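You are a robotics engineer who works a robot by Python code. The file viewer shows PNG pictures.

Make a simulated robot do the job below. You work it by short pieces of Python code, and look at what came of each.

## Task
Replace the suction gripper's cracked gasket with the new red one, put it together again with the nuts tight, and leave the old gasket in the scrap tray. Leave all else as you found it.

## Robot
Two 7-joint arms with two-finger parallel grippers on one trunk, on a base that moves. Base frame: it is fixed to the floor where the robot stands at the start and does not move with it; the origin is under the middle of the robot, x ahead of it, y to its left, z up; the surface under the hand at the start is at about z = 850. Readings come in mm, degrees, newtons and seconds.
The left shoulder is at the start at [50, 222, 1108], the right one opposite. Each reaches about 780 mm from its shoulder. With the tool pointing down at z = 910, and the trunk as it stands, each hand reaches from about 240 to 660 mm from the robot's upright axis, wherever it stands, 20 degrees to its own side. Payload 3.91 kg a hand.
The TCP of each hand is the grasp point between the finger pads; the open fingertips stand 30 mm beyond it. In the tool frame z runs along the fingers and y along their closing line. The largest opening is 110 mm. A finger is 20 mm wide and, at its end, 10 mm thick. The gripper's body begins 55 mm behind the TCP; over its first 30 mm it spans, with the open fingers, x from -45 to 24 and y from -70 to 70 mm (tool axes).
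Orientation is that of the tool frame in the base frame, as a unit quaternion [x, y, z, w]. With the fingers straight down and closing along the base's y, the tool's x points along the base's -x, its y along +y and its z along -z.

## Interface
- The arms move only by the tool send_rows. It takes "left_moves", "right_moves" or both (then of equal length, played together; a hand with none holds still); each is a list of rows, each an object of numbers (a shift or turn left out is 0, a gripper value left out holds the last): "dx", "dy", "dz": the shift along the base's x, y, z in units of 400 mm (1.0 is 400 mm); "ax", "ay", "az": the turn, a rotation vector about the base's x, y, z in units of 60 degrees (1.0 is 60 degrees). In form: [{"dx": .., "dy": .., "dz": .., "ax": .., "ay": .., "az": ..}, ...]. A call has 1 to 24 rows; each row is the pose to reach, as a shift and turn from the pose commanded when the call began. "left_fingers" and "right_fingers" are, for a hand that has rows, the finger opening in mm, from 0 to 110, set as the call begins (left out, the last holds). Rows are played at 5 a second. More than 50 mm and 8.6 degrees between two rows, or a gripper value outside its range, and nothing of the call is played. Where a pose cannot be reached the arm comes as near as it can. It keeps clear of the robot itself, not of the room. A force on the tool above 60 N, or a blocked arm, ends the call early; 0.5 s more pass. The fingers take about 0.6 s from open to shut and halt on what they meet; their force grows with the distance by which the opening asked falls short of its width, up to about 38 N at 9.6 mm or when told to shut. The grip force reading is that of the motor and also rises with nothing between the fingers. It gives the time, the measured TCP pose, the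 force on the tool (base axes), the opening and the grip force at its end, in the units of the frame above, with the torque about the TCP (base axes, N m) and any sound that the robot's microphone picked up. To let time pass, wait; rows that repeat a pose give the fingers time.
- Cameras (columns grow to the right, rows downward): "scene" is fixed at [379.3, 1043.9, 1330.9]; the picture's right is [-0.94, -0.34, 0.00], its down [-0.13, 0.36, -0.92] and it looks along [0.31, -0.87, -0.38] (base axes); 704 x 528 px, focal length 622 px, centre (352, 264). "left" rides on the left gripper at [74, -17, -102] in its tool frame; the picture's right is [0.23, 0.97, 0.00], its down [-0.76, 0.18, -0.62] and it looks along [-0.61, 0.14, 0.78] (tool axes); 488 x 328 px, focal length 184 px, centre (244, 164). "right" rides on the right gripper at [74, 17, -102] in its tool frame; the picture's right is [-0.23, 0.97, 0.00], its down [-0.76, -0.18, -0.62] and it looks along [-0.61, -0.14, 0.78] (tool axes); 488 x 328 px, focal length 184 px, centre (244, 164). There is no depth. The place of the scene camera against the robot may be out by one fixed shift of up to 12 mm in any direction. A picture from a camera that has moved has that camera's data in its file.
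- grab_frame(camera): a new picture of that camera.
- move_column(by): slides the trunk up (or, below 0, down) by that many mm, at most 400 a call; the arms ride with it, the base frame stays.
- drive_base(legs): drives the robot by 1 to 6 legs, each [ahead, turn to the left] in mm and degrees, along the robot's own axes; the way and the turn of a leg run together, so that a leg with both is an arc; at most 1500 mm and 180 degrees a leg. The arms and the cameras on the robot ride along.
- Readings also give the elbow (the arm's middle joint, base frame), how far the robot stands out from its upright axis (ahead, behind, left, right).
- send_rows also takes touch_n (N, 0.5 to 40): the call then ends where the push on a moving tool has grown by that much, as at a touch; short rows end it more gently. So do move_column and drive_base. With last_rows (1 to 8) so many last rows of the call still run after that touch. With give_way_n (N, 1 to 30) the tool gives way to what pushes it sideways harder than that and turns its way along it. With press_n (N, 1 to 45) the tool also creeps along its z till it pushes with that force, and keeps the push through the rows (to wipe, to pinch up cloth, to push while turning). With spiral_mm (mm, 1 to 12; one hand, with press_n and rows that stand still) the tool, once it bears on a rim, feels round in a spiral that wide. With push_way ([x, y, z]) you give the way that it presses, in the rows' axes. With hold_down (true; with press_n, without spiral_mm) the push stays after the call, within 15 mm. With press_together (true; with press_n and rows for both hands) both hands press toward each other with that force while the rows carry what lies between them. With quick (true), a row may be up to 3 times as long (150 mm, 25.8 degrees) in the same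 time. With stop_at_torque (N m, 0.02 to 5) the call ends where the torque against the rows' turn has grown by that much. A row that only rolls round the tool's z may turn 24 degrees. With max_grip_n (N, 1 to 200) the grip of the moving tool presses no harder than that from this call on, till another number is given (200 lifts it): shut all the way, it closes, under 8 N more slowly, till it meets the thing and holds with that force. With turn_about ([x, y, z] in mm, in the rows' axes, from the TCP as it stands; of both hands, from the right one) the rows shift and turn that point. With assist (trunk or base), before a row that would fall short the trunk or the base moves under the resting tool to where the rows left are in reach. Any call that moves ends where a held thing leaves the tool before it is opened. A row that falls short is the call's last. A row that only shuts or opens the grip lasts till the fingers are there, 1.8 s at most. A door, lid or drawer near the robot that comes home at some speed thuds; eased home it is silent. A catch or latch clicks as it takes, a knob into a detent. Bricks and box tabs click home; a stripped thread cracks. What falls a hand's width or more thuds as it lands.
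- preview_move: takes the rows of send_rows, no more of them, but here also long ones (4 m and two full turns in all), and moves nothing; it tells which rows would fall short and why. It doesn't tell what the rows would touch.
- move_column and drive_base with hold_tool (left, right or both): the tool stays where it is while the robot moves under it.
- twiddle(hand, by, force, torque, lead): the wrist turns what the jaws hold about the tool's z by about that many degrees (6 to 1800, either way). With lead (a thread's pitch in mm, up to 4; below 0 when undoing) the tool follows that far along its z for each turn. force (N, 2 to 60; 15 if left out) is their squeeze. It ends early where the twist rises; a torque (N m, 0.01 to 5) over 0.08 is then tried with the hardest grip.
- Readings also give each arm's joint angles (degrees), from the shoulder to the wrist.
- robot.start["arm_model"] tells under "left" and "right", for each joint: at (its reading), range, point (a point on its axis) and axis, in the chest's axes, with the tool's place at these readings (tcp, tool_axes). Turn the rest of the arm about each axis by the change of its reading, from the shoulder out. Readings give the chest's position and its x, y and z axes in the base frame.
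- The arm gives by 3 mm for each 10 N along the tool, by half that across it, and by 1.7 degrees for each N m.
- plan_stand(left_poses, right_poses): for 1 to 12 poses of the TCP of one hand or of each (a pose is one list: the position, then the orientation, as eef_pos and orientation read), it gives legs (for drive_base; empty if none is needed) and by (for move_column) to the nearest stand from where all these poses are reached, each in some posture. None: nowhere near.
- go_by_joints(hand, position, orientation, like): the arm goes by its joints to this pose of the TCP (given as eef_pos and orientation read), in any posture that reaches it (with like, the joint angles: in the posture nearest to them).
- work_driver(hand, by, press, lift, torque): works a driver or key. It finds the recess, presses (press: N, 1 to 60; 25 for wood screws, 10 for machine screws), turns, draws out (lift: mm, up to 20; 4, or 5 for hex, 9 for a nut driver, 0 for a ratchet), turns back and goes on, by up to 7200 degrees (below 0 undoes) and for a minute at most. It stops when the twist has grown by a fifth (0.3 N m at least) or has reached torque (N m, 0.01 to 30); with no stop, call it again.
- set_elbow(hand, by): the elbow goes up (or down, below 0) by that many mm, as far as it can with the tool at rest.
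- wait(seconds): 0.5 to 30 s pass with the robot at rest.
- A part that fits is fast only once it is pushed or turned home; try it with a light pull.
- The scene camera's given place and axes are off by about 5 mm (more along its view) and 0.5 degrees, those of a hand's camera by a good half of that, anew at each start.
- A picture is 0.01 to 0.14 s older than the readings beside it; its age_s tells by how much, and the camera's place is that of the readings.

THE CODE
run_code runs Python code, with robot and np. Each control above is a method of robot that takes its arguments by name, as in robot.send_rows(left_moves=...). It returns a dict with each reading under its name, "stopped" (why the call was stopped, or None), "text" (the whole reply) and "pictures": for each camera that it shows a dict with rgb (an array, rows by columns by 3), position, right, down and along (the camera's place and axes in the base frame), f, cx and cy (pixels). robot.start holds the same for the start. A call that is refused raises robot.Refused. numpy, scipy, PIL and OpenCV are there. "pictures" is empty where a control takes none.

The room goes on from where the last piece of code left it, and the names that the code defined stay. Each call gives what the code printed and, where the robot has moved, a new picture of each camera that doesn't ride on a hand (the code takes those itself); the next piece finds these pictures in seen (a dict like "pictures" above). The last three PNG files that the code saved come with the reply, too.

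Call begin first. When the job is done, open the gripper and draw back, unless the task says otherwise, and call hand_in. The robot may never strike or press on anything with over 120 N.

Request:
begin()

```text
The code runs in /workdir/runs/start0.
clock: 0.0
left_eef_pos: [353.3, 195.7, 1162.5]
left_orientation: [0.0, 1.0, 0.0, 0.0]
left_contact_force: [0.0, -0.3, -0.2]
left_moment: [0.02, 0.02, -0.02]
left_grip_width: 110.0
left_finger_force: 0.0
left_joint angles: [120.0, 46.5, -78.5, 104.3, 120.9, -115.2, 67.2]
left_elbow: [238.3, 426.1, 1221.7]
right_eef_pos: [323.0, -109.6, 1094.7]
right_orientation: [0.001, 1.0, 0.0, 0.0]
right_contact_force: [-0.4, 0.0, 0.3]
right_moment: [0.02, -0.03, -0.02]
right_grip_width: 110.1
right_finger_force: 0.0
right_joint angles: [98.5, 32.6, -62.0, 116.0, -67.5, 115.2, -89.7]
right_elbow: [307.8, -369.2, 1157.1]
trunk travel left (down, up): [-350.0, 132.0]
robot x, y, heading: [2.2, 0.8, -0.1]
stands out: [399.0, 293.0, 491.0, 436.0]
chest position: [0.5, 1.0, 1108.6]
chest axes: [[1.0, 0.0, 0.0], [0.0, 1.0, 0.0], [0.0, 0.0, 1.0]]
at 0 s; pictures: scene
```

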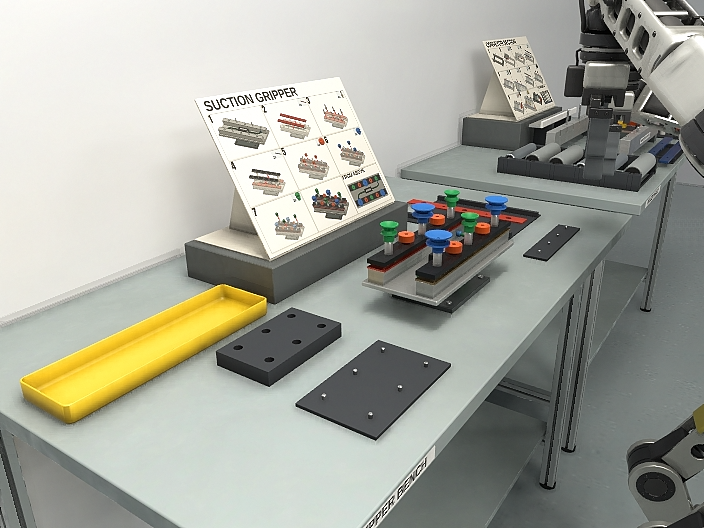

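```python
from PIL import Image
import cv2, json
print(robot.start.keys())
print(robot.start['arm_model'])
def save(p,name,s=1,crop=None):
    im=Image.fromarray(p['rgb'] if isinstance(p,dict) else p)
    if crop: im=im.crop(crop)
    if s!=1: im=im.resize((int(im.width*s),int(im.height*s)),Image.LANCZOS)
    im.save(name)
sc=robot.start['pictures']['scene']
save(sc,'a.png',4,(180,60,420,280))
l=robot.grab_frame(camera='left');r=robot.grab_frame(camera='right')
print(l.keys()); print(l['text'])
save(l['pictures']['left'],'l.png',2);save(r['pictures']['right'],'r.png',2)
```

```text
dict_keys(['stopped', 'text', 'clock', 'left_eef_pos', 'left_orientation', 'left_contact_force', 'left_moment', 'left_grip_width', 'left_finger_force', 'left_joint angles', 'left_elbow', 'right_eef_pos', 'right_orientation', 'right_contact_force', 'right_moment', 'right_grip_width', 'right_finger_force', 'right_joint angles', 'right_elbow', 'trunk travel left (down, up)', 'robot x, y, heading', 'stands out', 'chest position', 'chest axes', 'pictures', 'arm_model'])
{'left': {'at': [120.02, 46.49, -78.55, 104.3, 120.87, -115.17, 67.17], 'range': [[-66.0, 170.0], [-23.0, 147.0], [-147.0, 147.0], [2.0, 144.0], [-164.0, 164.0], [-115.0, 115.0], [-172.0, 172.0]], 'point': [[50.0, 157.8, 0.0], [50.0, 222.2, 0.0], [103.2, 287.0, 30.7], [237.7, 424.6, 113.0], [284.4, 358.5, 161.6], [353.5, 195.4, 245.0], [353.5, 195.3, 190.0]], 'axis': [[0.0, -1.0, 0.0], [-0.5002, 0.0, 0.8659], [-0.5961, -0.7253, -0.3444], [0.615, -0.1367, -0.7766], [-0.3529, 0.833, -0.426], [-0.9208, -0.39, 0.0001], [-0.0002, 0.0008, 1.0]], 'slides': [False, False, False, False, False, False, False], 'tcp': [353.5, 195.2, 55.0], 'tool_axes': [[-1.0, -0.0022, -0.0002], [-0.0022, 1.0, -0.0008], [0.0002, -0.0008, -1.0]]}, 'right': {'at':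 [98.52, 32.62, -62.03, 116.0, -67.47, 115.16, -89.65], 'range': [[-66.0, 170.0], [-23.0, 147.0], [-147.0, 147.0], [2.0, 144.0], [-164.0, 164.0], [-115.0, 115.0], [-172.0, 172.0]], 'point': [[50.0, -157.8, 0.0], [50.0, -222.2, 0.0], [124.4, -270.4, 11.1], [305.9, -367.8, 47.8], [324.0, -287.5, 94.0], [323.1, -110.3, 177.3], [323.1, -110.3, 122.3]], 'axis': [[0.0, -1.0, 0.0], [0.1482, 0.0, -0.989], [0.833, -0.539, 0.1248], [-0.3809, -0.3951, 0.8359], [-0.0046, 0.9049, 0.4256], [-1.0, -0.0052, 0.0003], [-0.0003, 0.0004, -1.0]], 'slides': [False, False, False, False, False, False, False], 'tcp': [323.0, -110.2, -12.7], 'tool_axes': [[-1.0, 0.0009, 0.0003], [0.0009, 1.0, 0.0004], [-0.0003, 0.0004, -1.0]]}}
dict_keys(['stopped', 'text', 'taken', 'pictures'])
taken
at 0 s; pictures: a.png, l.png, r.png
```

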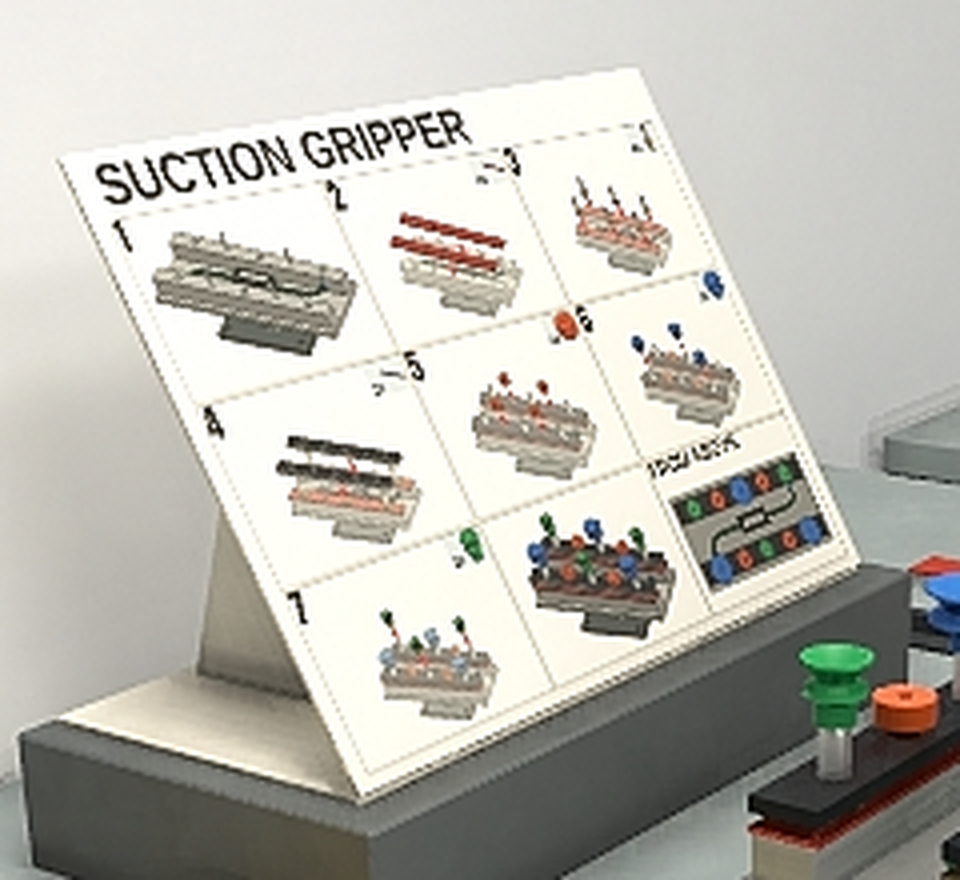

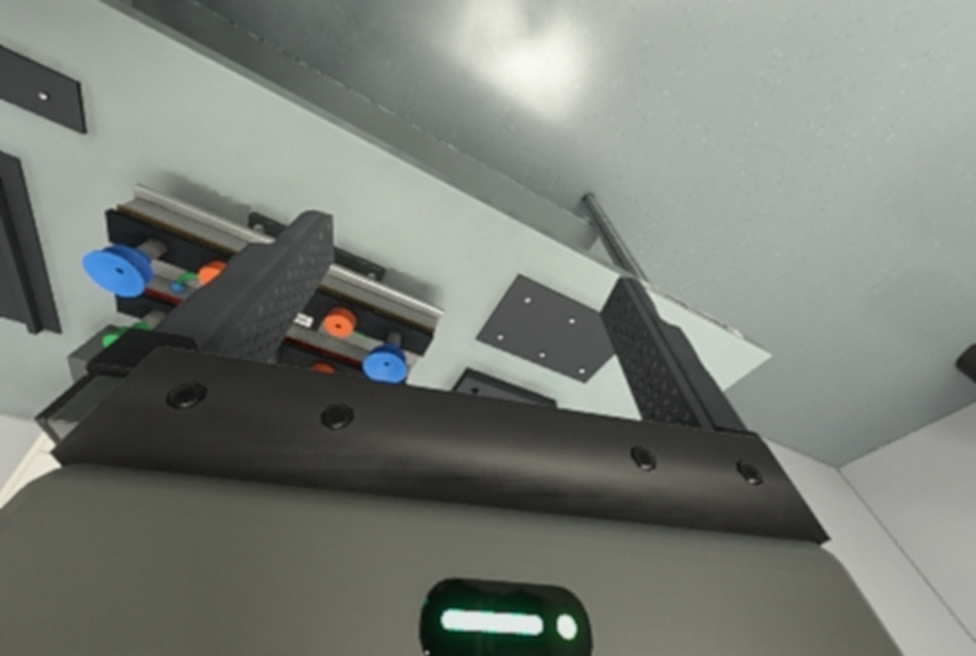

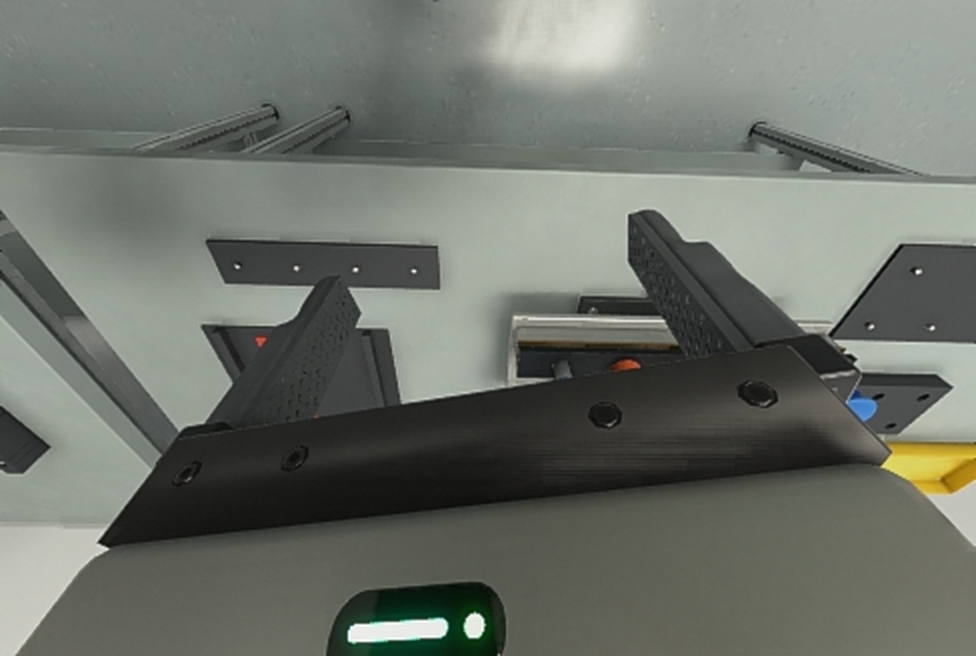

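```python
save(sc,'a.png',4,(340,170,600,330))
save(sc,'b.png',3,(0,260,470,460))
for k in ['position','right','down','along','f','cx','cy']: print(k, sc[k], l['pictures']['left'][k], r['pictures']['right'][k])
print(sc.keys())
def ray(p,u,v):
    d=np.array(p['along'])+np.array(p['right'])*(u-p['cx'])/p['f']+np.array(p['down'])*(v-p['cy'])/p['f']
    return np.array(p['position'],float),d/np.linalg.norm(d)
def onz(p,u,v,z):
    o,d=ray(p,u,v); return o+d*(z-o[2])/d[2]
def proj(p,X):
    X=np.array(X,float)-np.array(p['position']); z=X@np.array(p['along'])
    return np.stack([p['cx']+p['f']*(X@np.array(p['right']))/z,p['cy']+p['f']*(X@np.array(p['down']))/z],-1)
for n,(u,v) in dict(pl1=(295,405),pl2=(376,439),pl3=(451,365),pl4=(379,340),bl1=(216,365),bl2=(268,386),bl3=(341,336),tr1=(24,400),tr2=(70,423),tr3=(266,314),n1=(523,256),n2=(548,261),n3=(580,229),base=(450,312),base2=(490,281),sign=(272,304)).items(): print(n,onz(sc,u,v,850).round())
```

```text
position [ 379.3 1043.9 1330.9] [ 280.1  178.1 1266.3] [ 249.7  -94.7 1198.1]
right [-0.9421 -0.3353  0.    ] [-0.2284  0.9735 -0.002 ] [0.227  0.9739 0.0025]
down [-0.1288  0.3619 -0.9233] [0.7616 0.18   0.6225] [ 0.7615 -0.1791  0.6229]
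along [ 0.3096 -0.8698 -0.3841] [ 0.6063  0.1408 -0.7827] [ 0.6071 -0.1395 -0.7823]
f 622.2 184.3 184.3
cx 352.0 244.0 244.0
cy 264.0 164.0 164.0
dict_keys(['position', 'right', 'down', 'along', 'f', 'cx', 'cy', 'age_s', 'rgb'])
pl1 [677. 430. 850.]
pl2 [556. 461. 850.]
pl3 [504. 265. 850.]
pl4 [624. 231. 850.]
bl1 [825. 379. 850.]
bl2 [729. 403. 850.]
bl3 [684. 239. 850.]
tr1 [1018.  540.  850.]
tr2 [925. 559. 850.]
tr3 [830. 210. 850.]
n1 [ 447. -205.  850.]
n2 [ 396. -194.  850.]
n3 [ 338. -423.  850.]
base [539.  99. 850.]
base2 [493. -54. 850.]
sign [837. 173. 850.]
at 0 s; pictures: a.png, b.png
```

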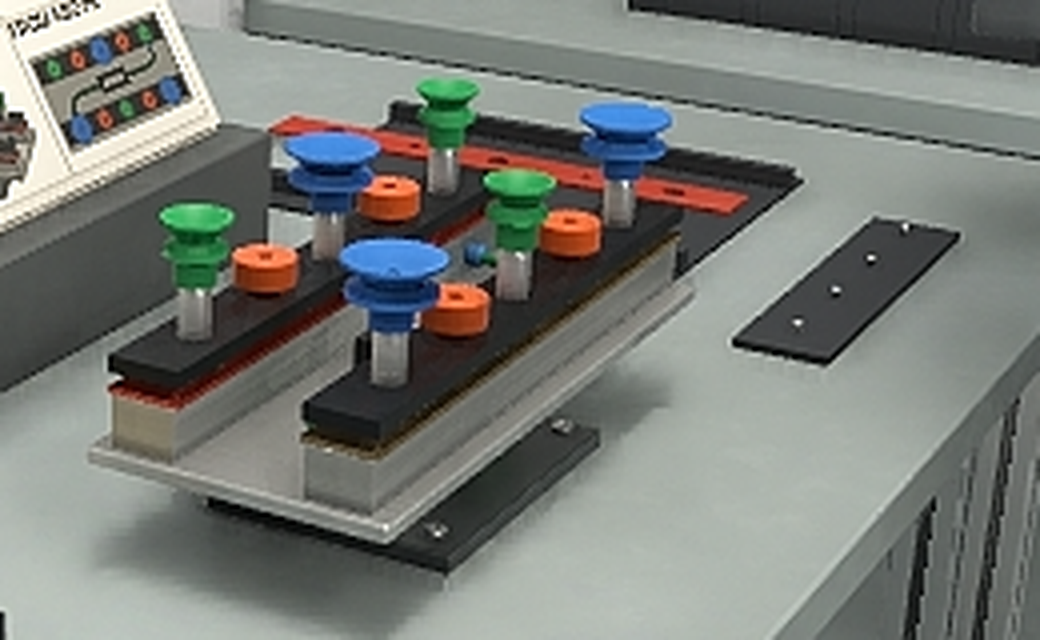

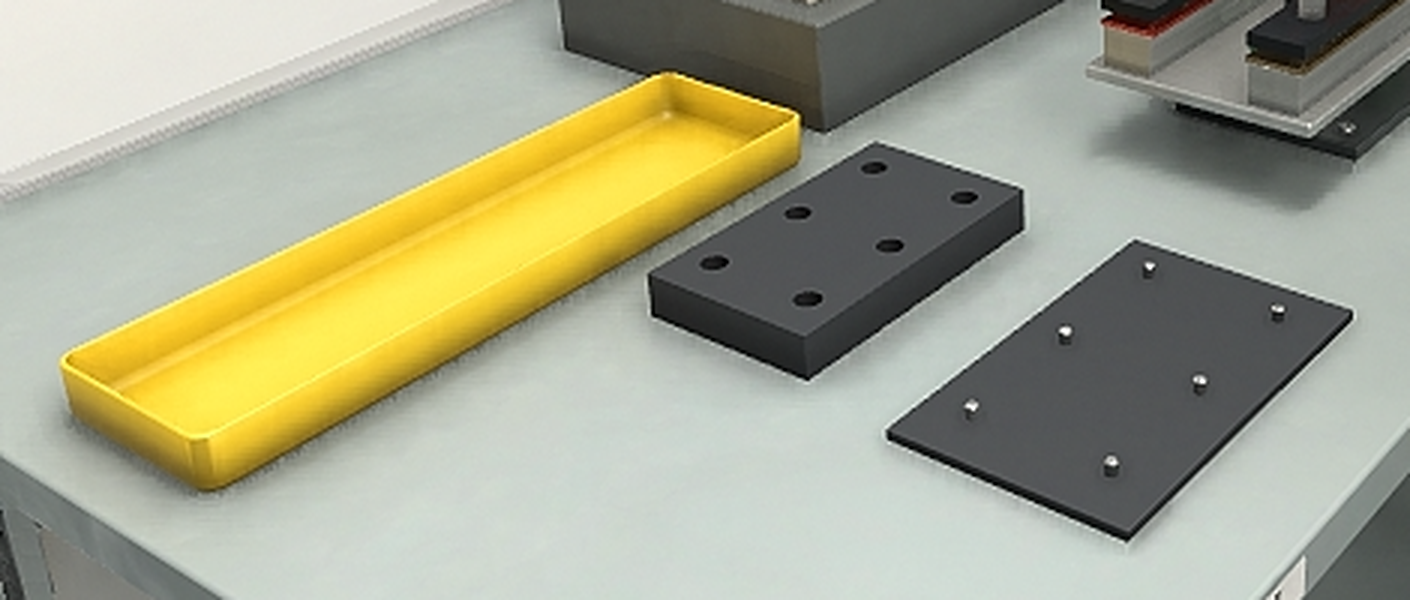

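```python
from scipy.spatial.transform import Rotation as Ro
np.set_printoptions(precision=2,suppress=True,linewidth=160)
for uv in [(436,446),(597,262),(631,215),(365,527)]: print(onz(sc,*uv,850).round())
ST={'r':robot.start}
def upd(r):
    if 'left_eef_pos' in r: ST['r']=r
    return r
def P(h): return np.array(ST['r'][h+'_eef_pos'],float)
def Q(h): return Ro.from_quat(ST['r'][h+'_orientation'])
def F(h): return np.array(ST['r'][h+'_contact_force'],float)
def M(h): return np.array(ST['r'][h+'_moment'],float)
def W(h): return ST['r'][h+'_grip_width']
R0=Ro.from_quat([0,1,0,0])
def down(yaw=0,tilt=0,roll=0):
    # yaw about base z; tilt>0 leans the fingers forward (along the yawed x)
    return Ro.from_euler('z',yaw,degrees=True)*Ro.from_euler('y',-tilt,degrees=True)*Ro.from_euler('x',roll,degrees=True)*R0
def row(d,rv=(0,0,0)):
    return dict(dx=float(d[0]/400),dy=float(d[1]/400),dz=float(d[2]/400),ax=float(rv[0]/60),ay=float(rv[1]/60),az=float(rv[2]/60))
def rep(h):
    r=ST['r']; e=(Q(h)*R0.inv()).as_euler('ZYX',degrees=True)
    print(h,'p',P(h),'ypr',e,'F',F(h),'M',M(h),'w',W(h),'gf',r[h+'_finger_force'],'stop',r['stopped'],'t',r['clock'])
def send(h,rows,fingers=None,**kw):
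    a={h+'_moves':rows}
    if fingers is not None: a[h+'_fingers']=float(fingers)
    return upd(robot.send_rows(**a,**kw))
def extra(r):
    ls=[x for x in r['text'].split('\n') if not any(x.startswith(k) for k in ['clock','left_','right_','trunk travel','robot x','stands out','chest '])]
    if ls: print('  >>',' | '.join(ls))
def move(h,p=None,R=None,fingers=None,step=35,astep=7,hold=0,quiet=False,**kw):
    p0=P(h);Rc=Q(h)
    p=p0 if p is None else np.array(p,float)
    rv=np.zeros(3) if R is None else (R*Rc.inv()).as_rotvec(degrees=True)
    d=p-p0
    n=max(1,int(np.ceil(np.linalg.norm(d)/step)),int(np.ceil(np.linalg.norm(rv)/astep)))
    m=int(np.ceil(n/(24-hold))); n1=int(np.ceil(n/m))
    for j in range(m):
        rows=[row(d/m*(i+1)/n1,rv/m*(i+1)/n1) for i in range(n1)]
        if j==m-1: rows+= [rows[-1]]*hold
        r=send(h,rows,fingers,**kw)
        if r['stopped']: break
    if not quiet or r['stopped']: rep(h); extra(r)
    return r
def pic(c): return robot.grab_frame(camera=c)['pictures'][c]
def prev(h,p,R):
    r=robot.preview_move(**{h+'_moves':[row(np.array(p)-P(h),(R*Q(h).inv()).as_rotvec(degrees=True))]}); print(r['text'])
prev('left',[560,60,1120],down(-15))
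prev('left',[620,0,1120],down(-15,35))
print(robot.plan_stand(left_poses=[[850,380,900,0,1,0,0],[550,0,920,0,1,0,0]])['text'])
```

```text
[486. 449. 850.]
[ 302. -222.  850.]
[ 221. -576.  850.]
[526. 594. 850.]
every row is in reach
every row is in reach
legs: [[0.0, 45.0], [318.2, 0.0], [0.0, -75.0]]
by: 0.0
at 0 s; pictures: scene
```

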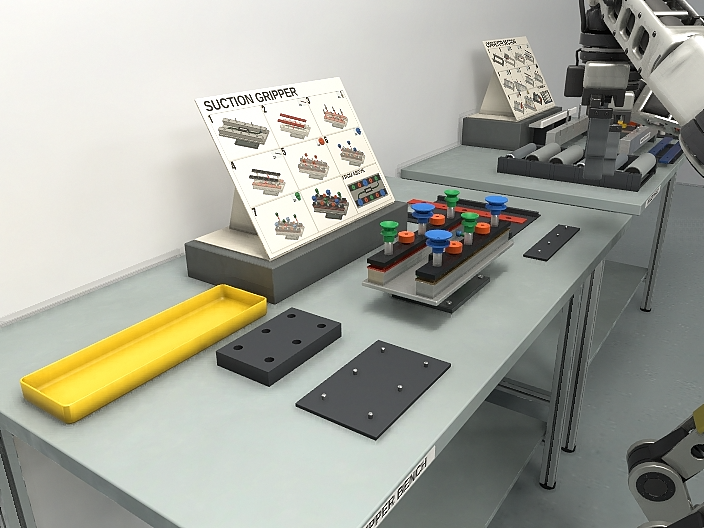

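```python
move('right',[400,-330,1120],down(-15))
move('left',[590,60,1130],down(-15,35))
p1=pic('left');save(p1,'l.png',3)
p2=pic('right');save(p2,'r.png',2)
```

```text
right p [ 398.4 -330.4 1122.4] ypr [-14.82   0.26   0.2 ] F [-1.3 -0.1  0.4] M [ 0.   -0.02  0.03] w 110.1 gf 0.1 stop None t 1.9
  >> right joints allow a turn about the tool's z of: [310.0, -40.0]
left p [ 590.    60.  1129.3] ypr [-14.79 -34.76  -0.07] F [-0.4 -0.1  0.1] M [-0.05 -0.02 -0.06] w 110.0 gf 0.0 stop None t 4.0
  >> left joints allow a turn about the tool's z of: [210.0, -130.0]
at 4 s; pictures: scene, l.png, r.png
```

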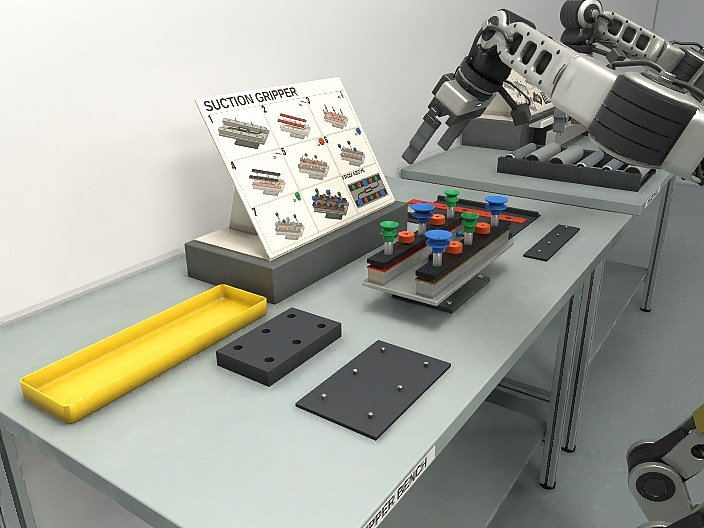

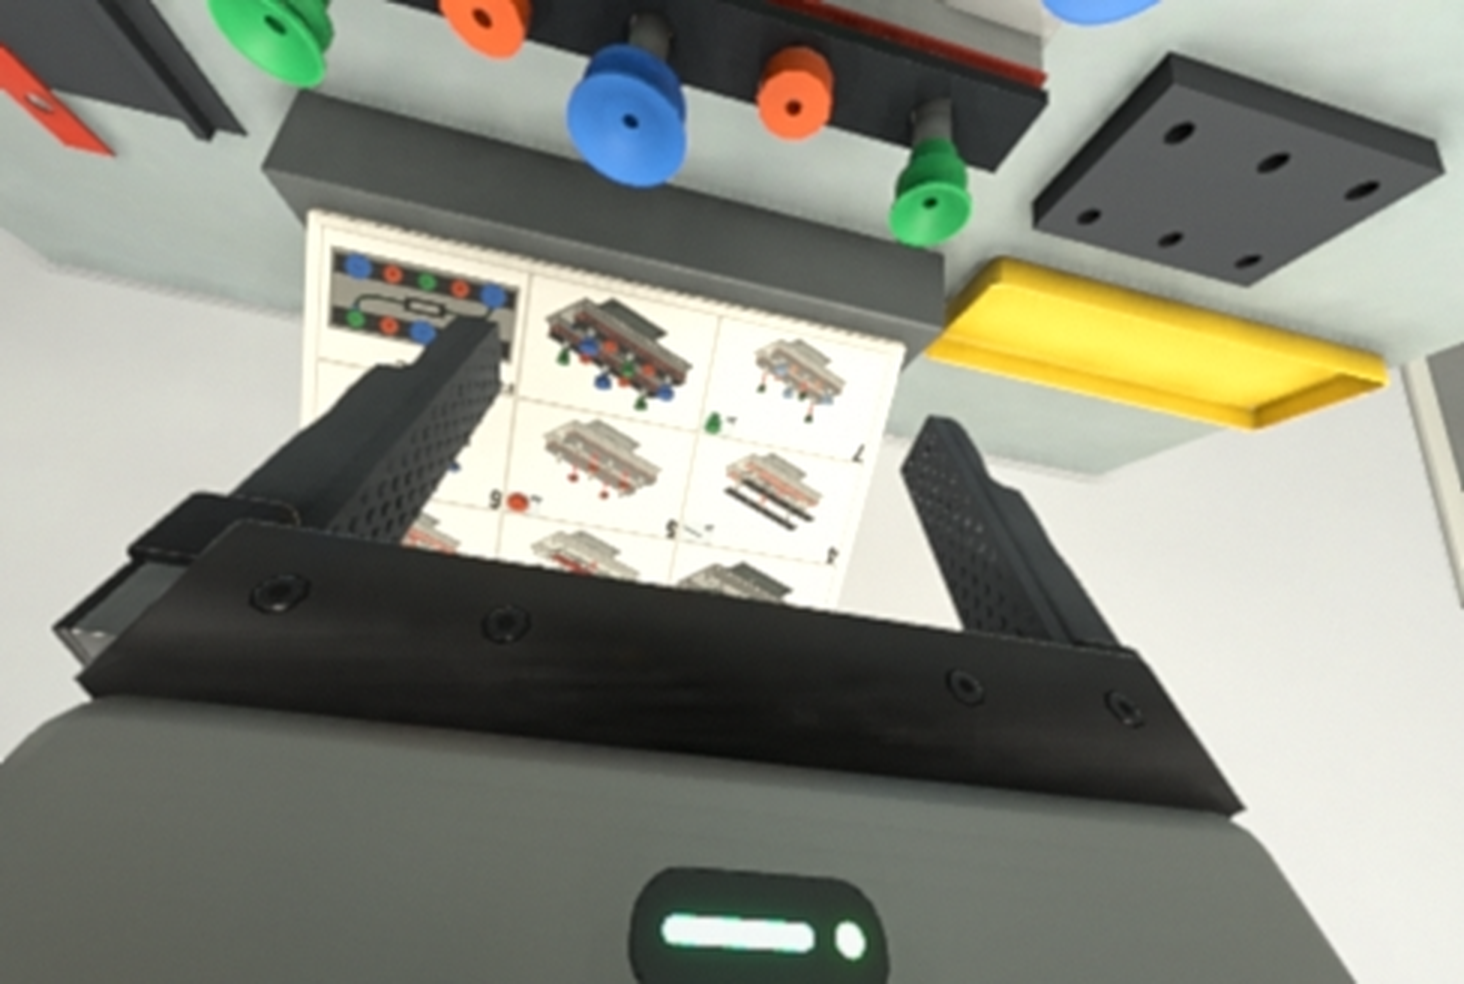

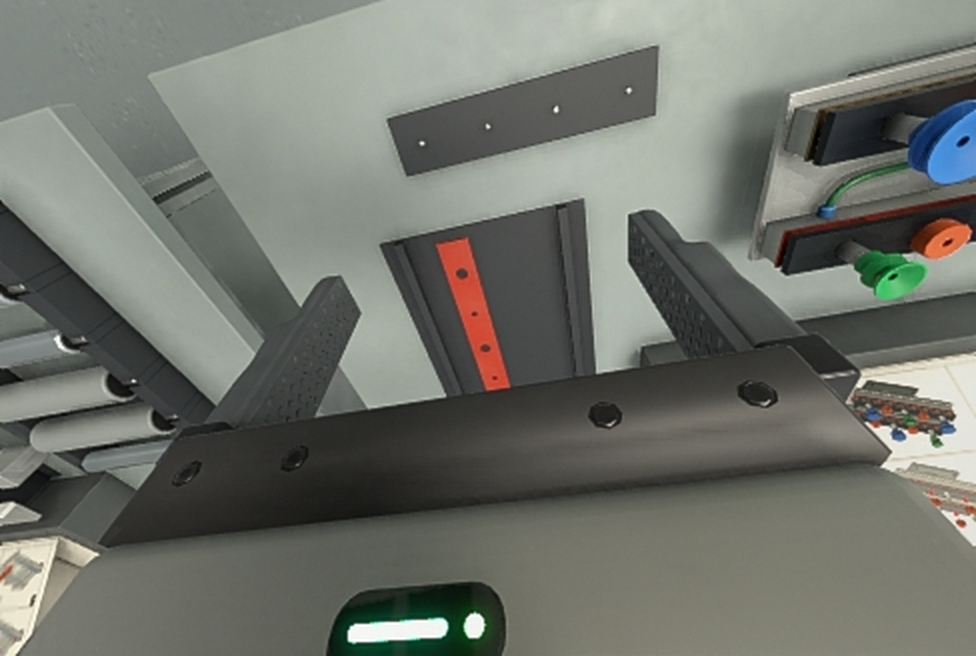

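```python
move('left',[690,-10,1150],down(-15,55))
p1=pic('left');save(p1['rgb'][::-1,::-1].copy(),'l.png',4,(100,130,400,328))
```

```text
left p [ 690.    -7.1 1149.2] ypr [-14.79 -54.99   0.06] F [ 0.3 -0.5  0.3] M [-0.01  0.01 -0.02] w 110.0 gf 0.1 stop None t 5.3
  >> left joints allow a turn about the tool's z of: [210.0, -140.0]
at 5 s; pictures: scene, l.png
```

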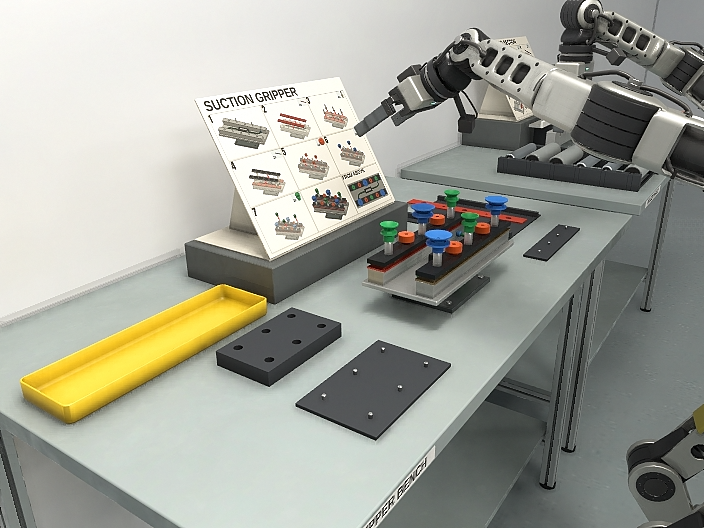

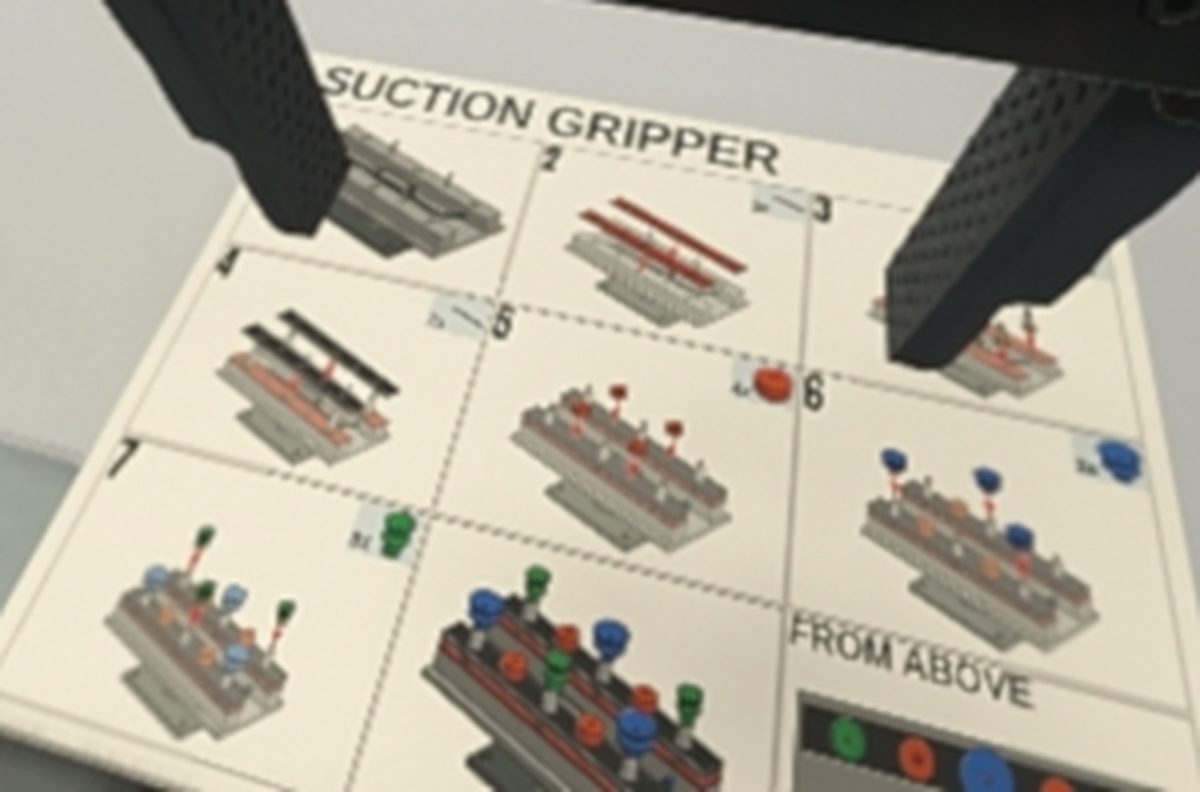

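```python
move('left',[700,-75,1160],down(-15,58))
p1=pic('left');save(p1['rgb'][::-1,::-1].copy(),'l.png',5,(130,140,370,328))
move('left',[520,30,1130],down(-15,0))
move('left',[510,30,1050],down(-15,0))
p2=pic('left');save(p2['rgb'][::-1,::-1].copy(),'l2.png',3,(0,110,488,328))
```

```text
left p [ 699.6  -76.8 1162.9] ypr [-15.02 -58.21  -0.19] F [ 0.4  0.  -0.2] M [ 0.03 -0.01  0.02] w 110.0 gf 0.1 stop None t 6.1
  >> left joints allow a turn about the tool's z of: [200.0, -140.0]
left p [ 521.2   27.8 1130.2] ypr [-15.17  -0.03  -0.23] F [ 0.6 -0.8  0.1] M [ 0.02  0.   -0.02] w 110.0 gf 0.1 stop None t 8.3
  >> left joints allow a turn about the tool's z of: [200.0, -140.0]
left p [ 511.1   28.9 1048. ] ypr [-14.95   0.03   0.23] F [ 0.3  0.4 -0.3] M [ 0.01 -0.02  0.  ] w 110.0 gf 0.0 stop None t 9.3
  >> left joints allow a turn about the tool's z of: [210.0, -130.0]
at 9 s; pictures: scene, l.png, l2.png
```

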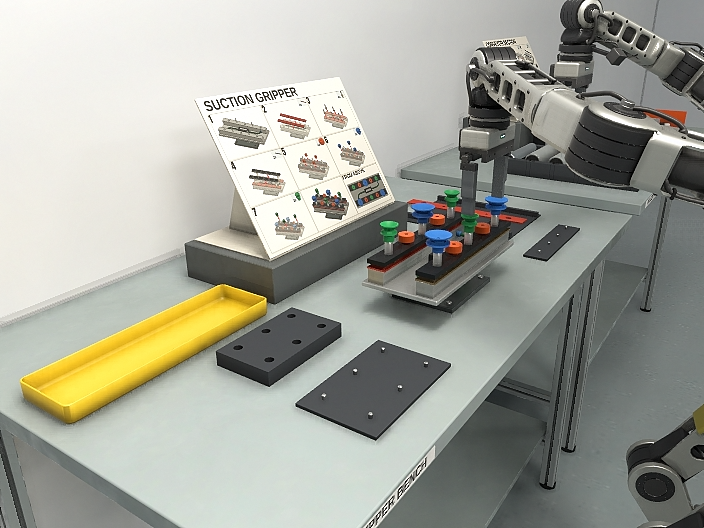

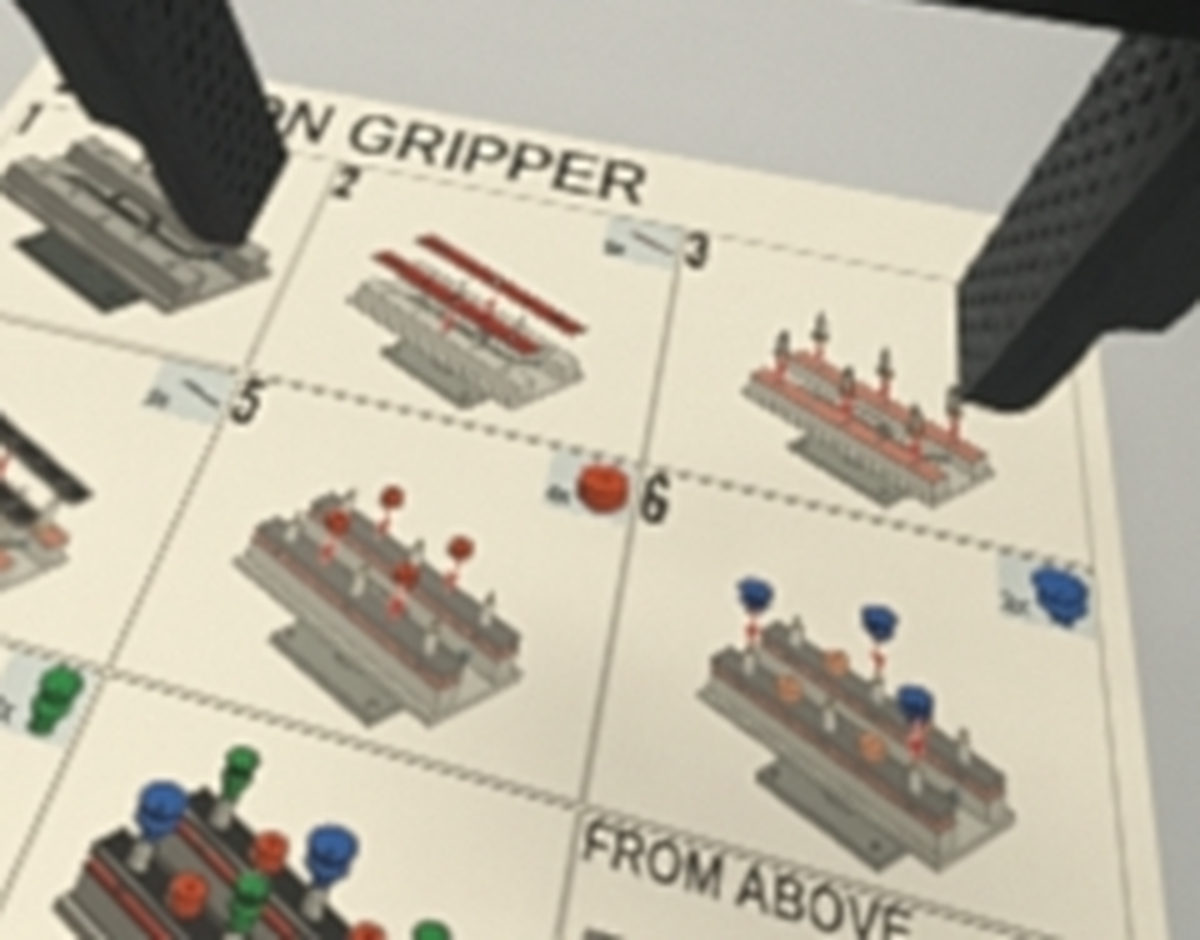

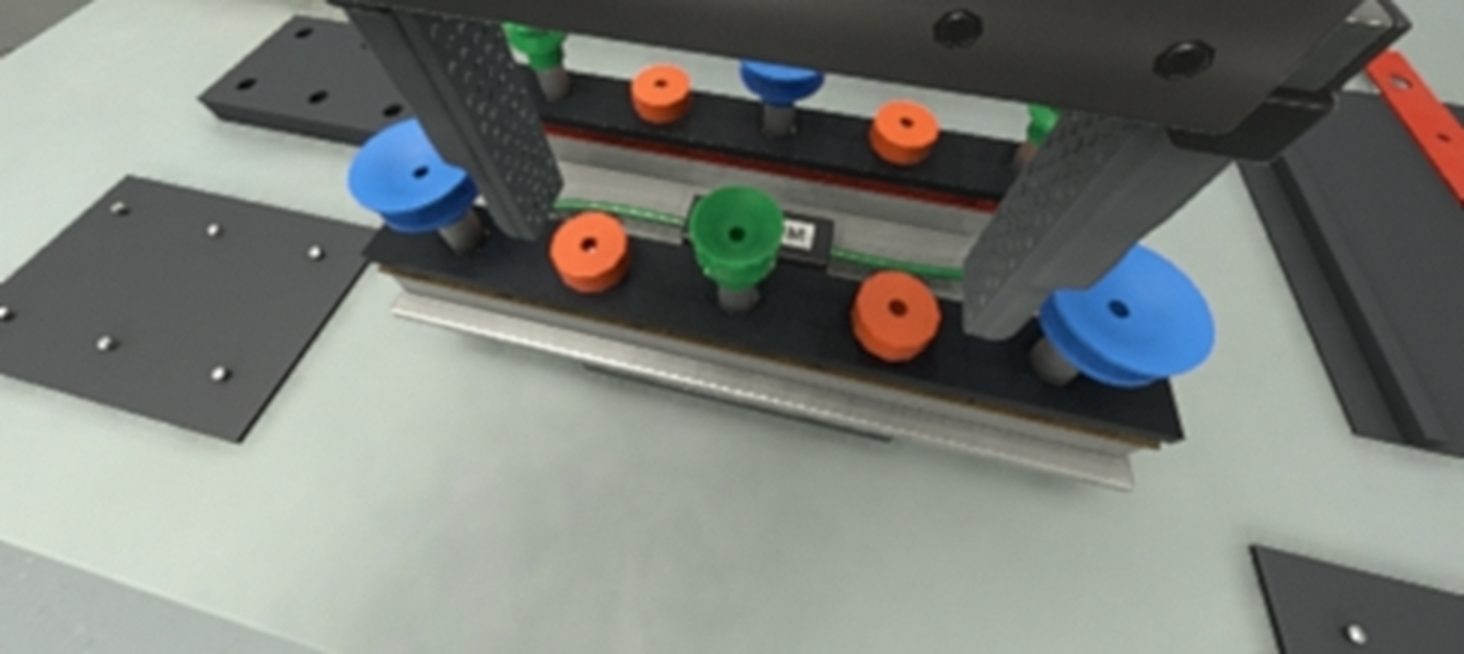

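```python
move('left',[500,60,1140],down(-15,0))
move('left',[380,230,1130],down(-15,0))
move('right',[280,-250,1080],down(-15,-25))
p2=pic('right');save(p2['rgb'],'r.png',3)
print(ST['r']['stands out'])
```

```text
left p [ 499.    61.4 1140.3] ypr [-15.06   0.03   0.23] F [0.6 0.2 0.4] M [-0.02  0.    0.  ] w 110.0 gf 0.0 stop None t 10.3
  >> left joints allow a turn about the tool's z of: [210.0, -140.0]
left p [ 378.8  229.8 1131.7] ypr [-14.93  -0.27  -0.31] F [ 0.5 -0.1  0.9] M [-0.01  0.01  0.02] w 110.0 gf 0.1 stop None t 12.0
  >> left joints allow a turn about the tool's z of: [210.0, -140.0]
right p [ 282.2 -252.4 1078.1] ypr [-15.23  25.02  -0.2 ] F [-0.2 -0.2  0.8] M [ 0.02 -0.01  0.02] w 110.1 gf 0.0 stop None t 13.4
  >> right joints allow a turn about the tool's z of: [290.0, -70.0]
[427.0, 293.0, 508.0, 547.0]
at 13 s; pictures: scene, r.png
```

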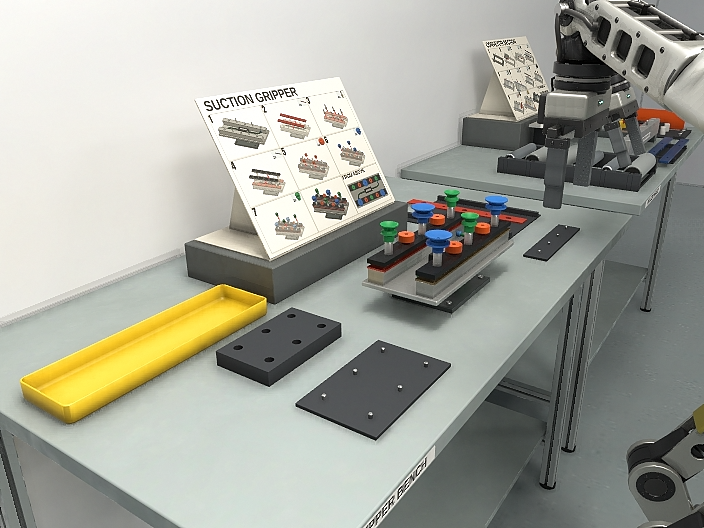

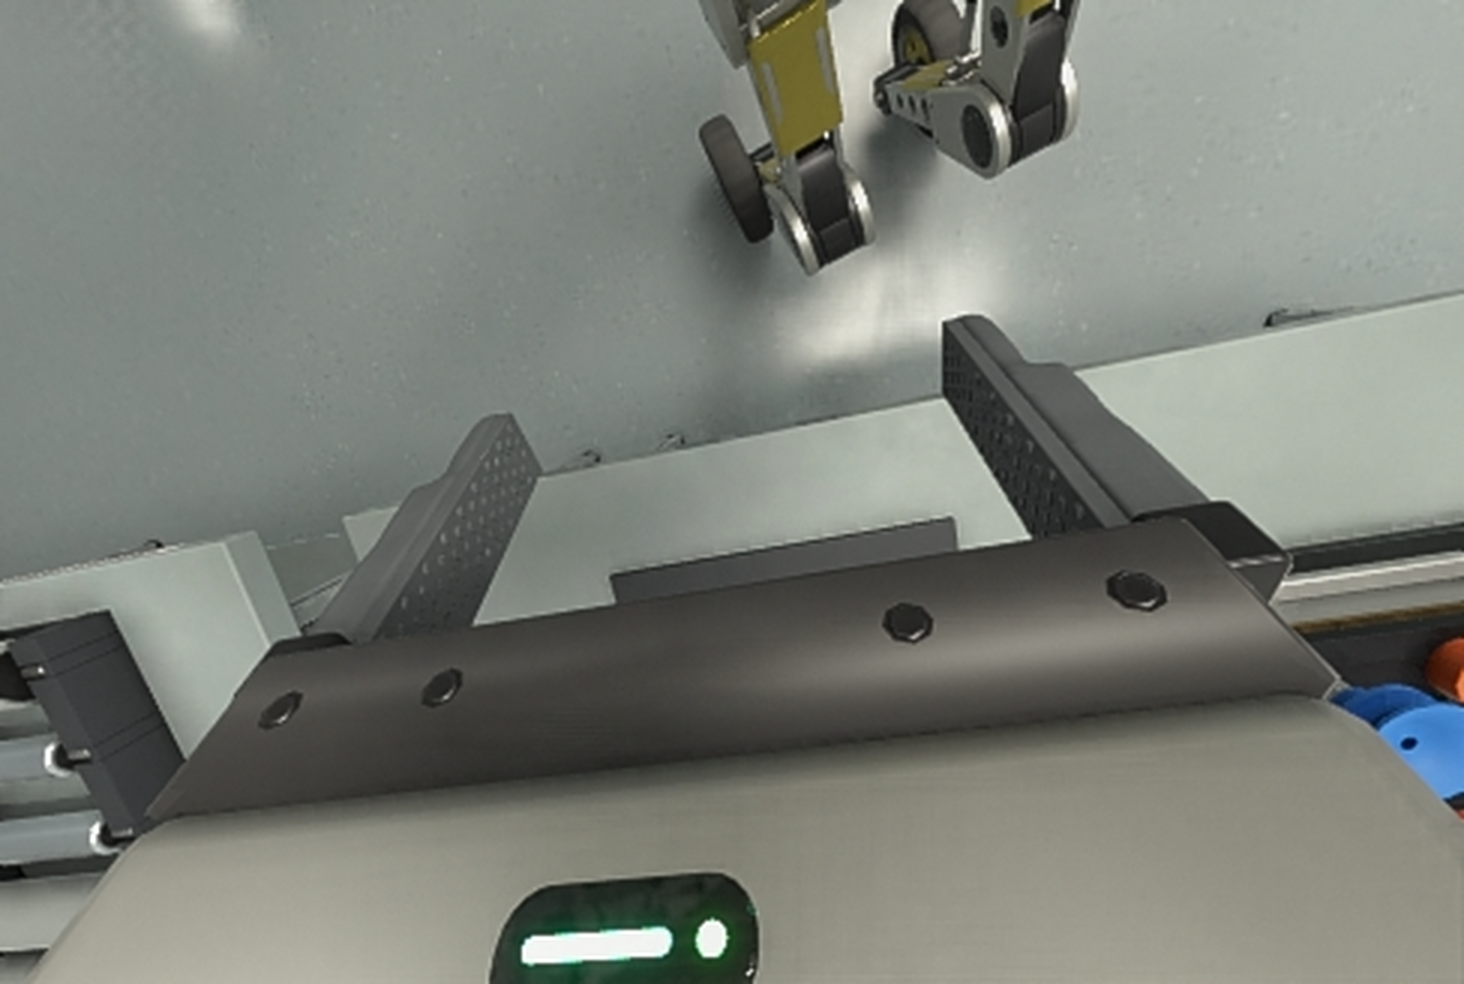

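```python
def tri(obs):
    A=np.zeros((3,3));b=np.zeros(3)
    for p,u,v in obs:
        o,d=ray(p,u,v);Mx=np.eye(3)-np.outer(d,d);A+=Mx;b+=Mx@o
    X=np.linalg.solve(A,b)
    return X,[ (proj(p,X)-[u,v]).round(1) for p,u,v in obs]
print('knee',tri([(p2,1030/3,160/3),(sc,630,480)]))
print('legs',onz(sc,548,488,0),onz(sc,568,451,0),onz(p2,1272/3,320/3,0),onz(p2,675/3,440/3,0),onz(p2,590/3,457/3,0))
move('right',[360,-230,1120],down(0,0))
move('left',[360,230,1130],down(0,0))
r=upd(robot.move_column(by=90));print(r['text'])
```

```text
knee (array([207.17,  65.6 , 559.9 ]), [array([0.1, 0.4]), array([0.8, 0.2])])
legs [ 317.   -525.94    0.  ] [ 266.31 -721.19    0.  ] [629.13 616.24   0.  ] [ 319.46 -533.77    0.  ] [ 266.77 -728.68    0.  ]
right p [ 360.9 -228.  1121. ] ypr [ 0.   -0.11  0.  ] F [ 0.1  0.  -0.3] M [-0.01 -0.02 -0.02] w 110.1 gf 0.0 stop None t 14.8
  >> right joints allow a turn about the tool's z of: [310.0, -50.0]
left p [ 361.1  230.7 1131.1] ypr [ 0.11 -0.    0.23] F [-0.1 -0.9  0.9] M [-0.02 -0.04 -0.01] w 110.0 gf 0.0 stop None t 15.8
  >> left joints allow a turn about the tool's z of: [230.0, -120.0]
clock: 17.4
left_eef_pos: [359.3, 231.6, 1220.0]
left_orientation: [0.0, 1.0, 0.002, 0.0]
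left_contact_force: [-0.1, -0.4, 0.2]
left_moment: [-0.01, 0.02, 0.01]
left_grip_width: 110.0
left_finger_force: 0.0
left_joint angles: [128.9, 54.1, -95.8, 108.4, 120.2, -106.9, 57.7]
left_elbow: [200.5, 453.1, 1315.8]
right_eef_pos: [360.3, -227.6, 1209.0]
right_orientation: [0.001, 1.0, 0.001, 0.0]
right_contact_force: [0.0, 0.6, -0.3]
right_moment: [-0.03, 0.01, 0.01]
right_grip_width: 110.1
right_finger_force: 0.1
right_joint angles: [126.7, 54.5, -94.5, 109.7, -60.7, 106.2, -121.2]
right_elbow: [203.3, -452.8, 1310.6]
trunk travel left (down, up): [-440.0, 42.0]
robot x, y, heading: [2.2, 0.8, -0.1]
stands out: [407.0, 293.0, 516.0, 516.0]
chest position: [-0.2, -1.0, 1197.9]
chest axes: [[1.0, 0.0, -0.0002], [0.0, 1.0, 0.0], [0.0002, 0.0, 1.0]]
at 17 s; pictures: scene
```

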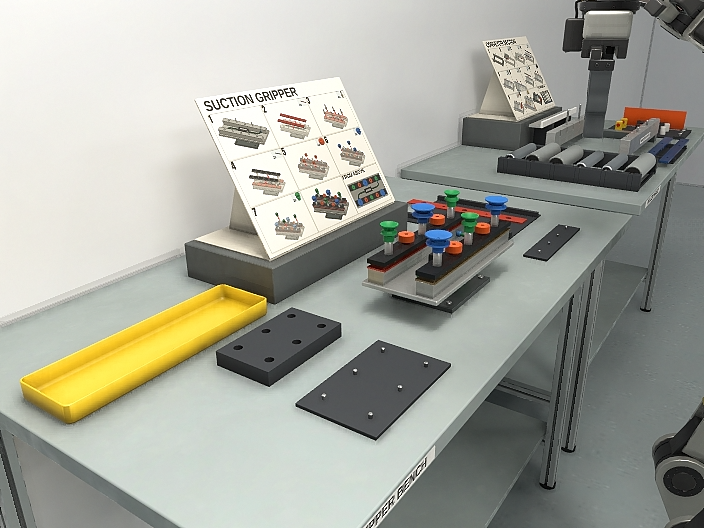

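```python
r=upd(robot.drive_base(legs=[[0,36.5],[208,0],[0,-51.6]]));print(r['text'])
```

```text
clock: 23.2
left_eef_pos: [573.6, 253.6, 1220.0]
left_orientation: [0.13, 0.991, -0.003, -0.001]
left_contact_force: [0.4, 0.7, -0.2]
left_moment: [0.05, -0.02, 0.01]
left_grip_width: 110.0
left_finger_force: 0.0
left_joint angles: [128.8, 54.2, -95.5, 108.4, 120.4, -106.9, 57.6]
left_elbow: [475.0, 507.9, 1316.4]
right_eef_pos: [455.7, -189.5, 1211.6]
right_orientation: [0.131, 0.991, 0.001, 0.003]
right_contact_force: [-0.3, 0.1, 0.1]
right_moment: [0.0, 0.0, 0.02]
right_grip_width: 110.1
right_finger_force: 0.1
right_joint angles: [126.7, 54.6, -94.2, 109.8, -60.7, 106.4, -121.2]
right_elbow: [247.2, -364.2, 1311.3]
trunk travel left (down, up): [-440.0, 42.0]
robot x, y, heading: [162.8, 127.9, -14.7]
stands out: [407.0, 293.0, 516.0, 516.0]
chest position: [167.3, 124.4, 1198.6]
chest axes: [[0.9662, -0.2576, 0.0], [0.2576, 0.9662, -0.0002], [0.0, 0.0002, 1.0]]
at 23 s; pictures: scene
```

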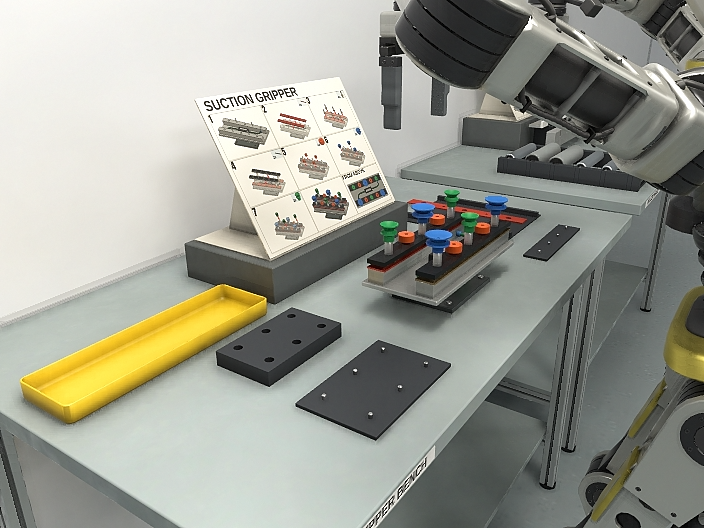

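```python
YAW=-15.2
eu=np.array([-np.sin(np.radians(YAW)),np.cos(np.radians(YAW)),0]); ev=np.array([np.cos(np.radians(YAW)),np.sin(np.radians(YAW)),0]); ez=np.array([0,0,1.])
def B(u,v,z): return eu*u+ev*v+ez*z
def UV(X): X=np.array(X); return np.stack([X@eu,X@ev,X[...,2]],-1)
PICS=[]
def snap(h):
    p=dict(pic(h)); p['h']=h; p['tp']=P(h); p['tR']=Q(h); PICS.append(p); return p
def up(p): return p['rgb'][::-1,::-1].copy()
def sheet(ps,name,s=1.5,cols=2,rows=(0,215)):
    ims=[np.array(Image.fromarray(p['rgb'][rows[0]:rows[1]]).resize((int(488*s),int((rows[1]-rows[0])*s)),Image.LANCZOS)) for p in ps]
    while len(ims)%cols: ims.append(ims[0]*0)
    Image.fromarray(np.vstack([np.hstack(ims[i:i+cols]) for i in range(0,len(ims),cols)])).save(name)
move('right',B(-170,480,1150),down(YAW),quiet=True)
for (u,v,z,yw) in [(164,560,1100,0),(164,560,1100,-50),(164,540,1090,50),(290,560,1090,0),(290,540,1090,-80),(60,560,1100,-20)]:
    move('left',B(u,v,z),down(YAW+yw),hold=1); snap('left')
sheet(PICS,'a.png')
```

```text
left p [ 583.    11.6 1099.7] ypr [-15.52  -0.31   0.27] F [-0.2  0.  -0.3] M [ 0.   -0.03 -0.01] w 110.0 gf 0.1 stop None t 26.8
  >> left joints allow a turn about the tool's z of: [240.0, -130.0]
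left p [ 582.5   13.3 1099.7] ypr [-64.93   0.1   -0.06] F [-0.4  0.4  0.1] M [-0.04 -0.03 -0.01] w 110.0 gf 0.0 stop None t 28.8
  >> left joints allow a turn about the tool's z of: [190.0, -180.0]
left p [ 566.    14.6 1090.7] ypr [35.17  0.    0.  ] F [-0.2  0.6 -0.2] M [ 0.01  0.   -0.02] w 110.0 gf 0.0 stop None t 32.2
  >> left joints allow a turn about the tool's z of: [300.0, -70.0]
left p [ 616.4  135.1 1088.9] ypr [-15.74  -0.06  -0.45] F [ 0.2 -0.1 -0.6] M [-0.01 -0.04 -0.01] w 110.0 gf 0.0 stop None t 34.2
  >> left joints allow a turn about the tool's z of: [230.0, -130.0]
left p [ 596.2  135.6 1089.9] ypr [-95.11   0.09   0.24] F [-1.   0.1  0.1] M [-0.03  0.03 -0.02] w 110.0 gf 0.0 stop None t 37.1
  >> left joints allow a turn about the tool's z of: [160.0, -200.0]
left p [ 556.6  -87.2 1099.2] ypr [-35.02   0.14   0.07] F [-0.6 -0.8  1.4] M [-0.02  0.01  0.01] w 110.0 gf 0.0 stop None t 39.5
  >> left joints allow a turn about the tool's z of: [220.0, -130.0]
at 40 s; pictures: scene, a.png
```

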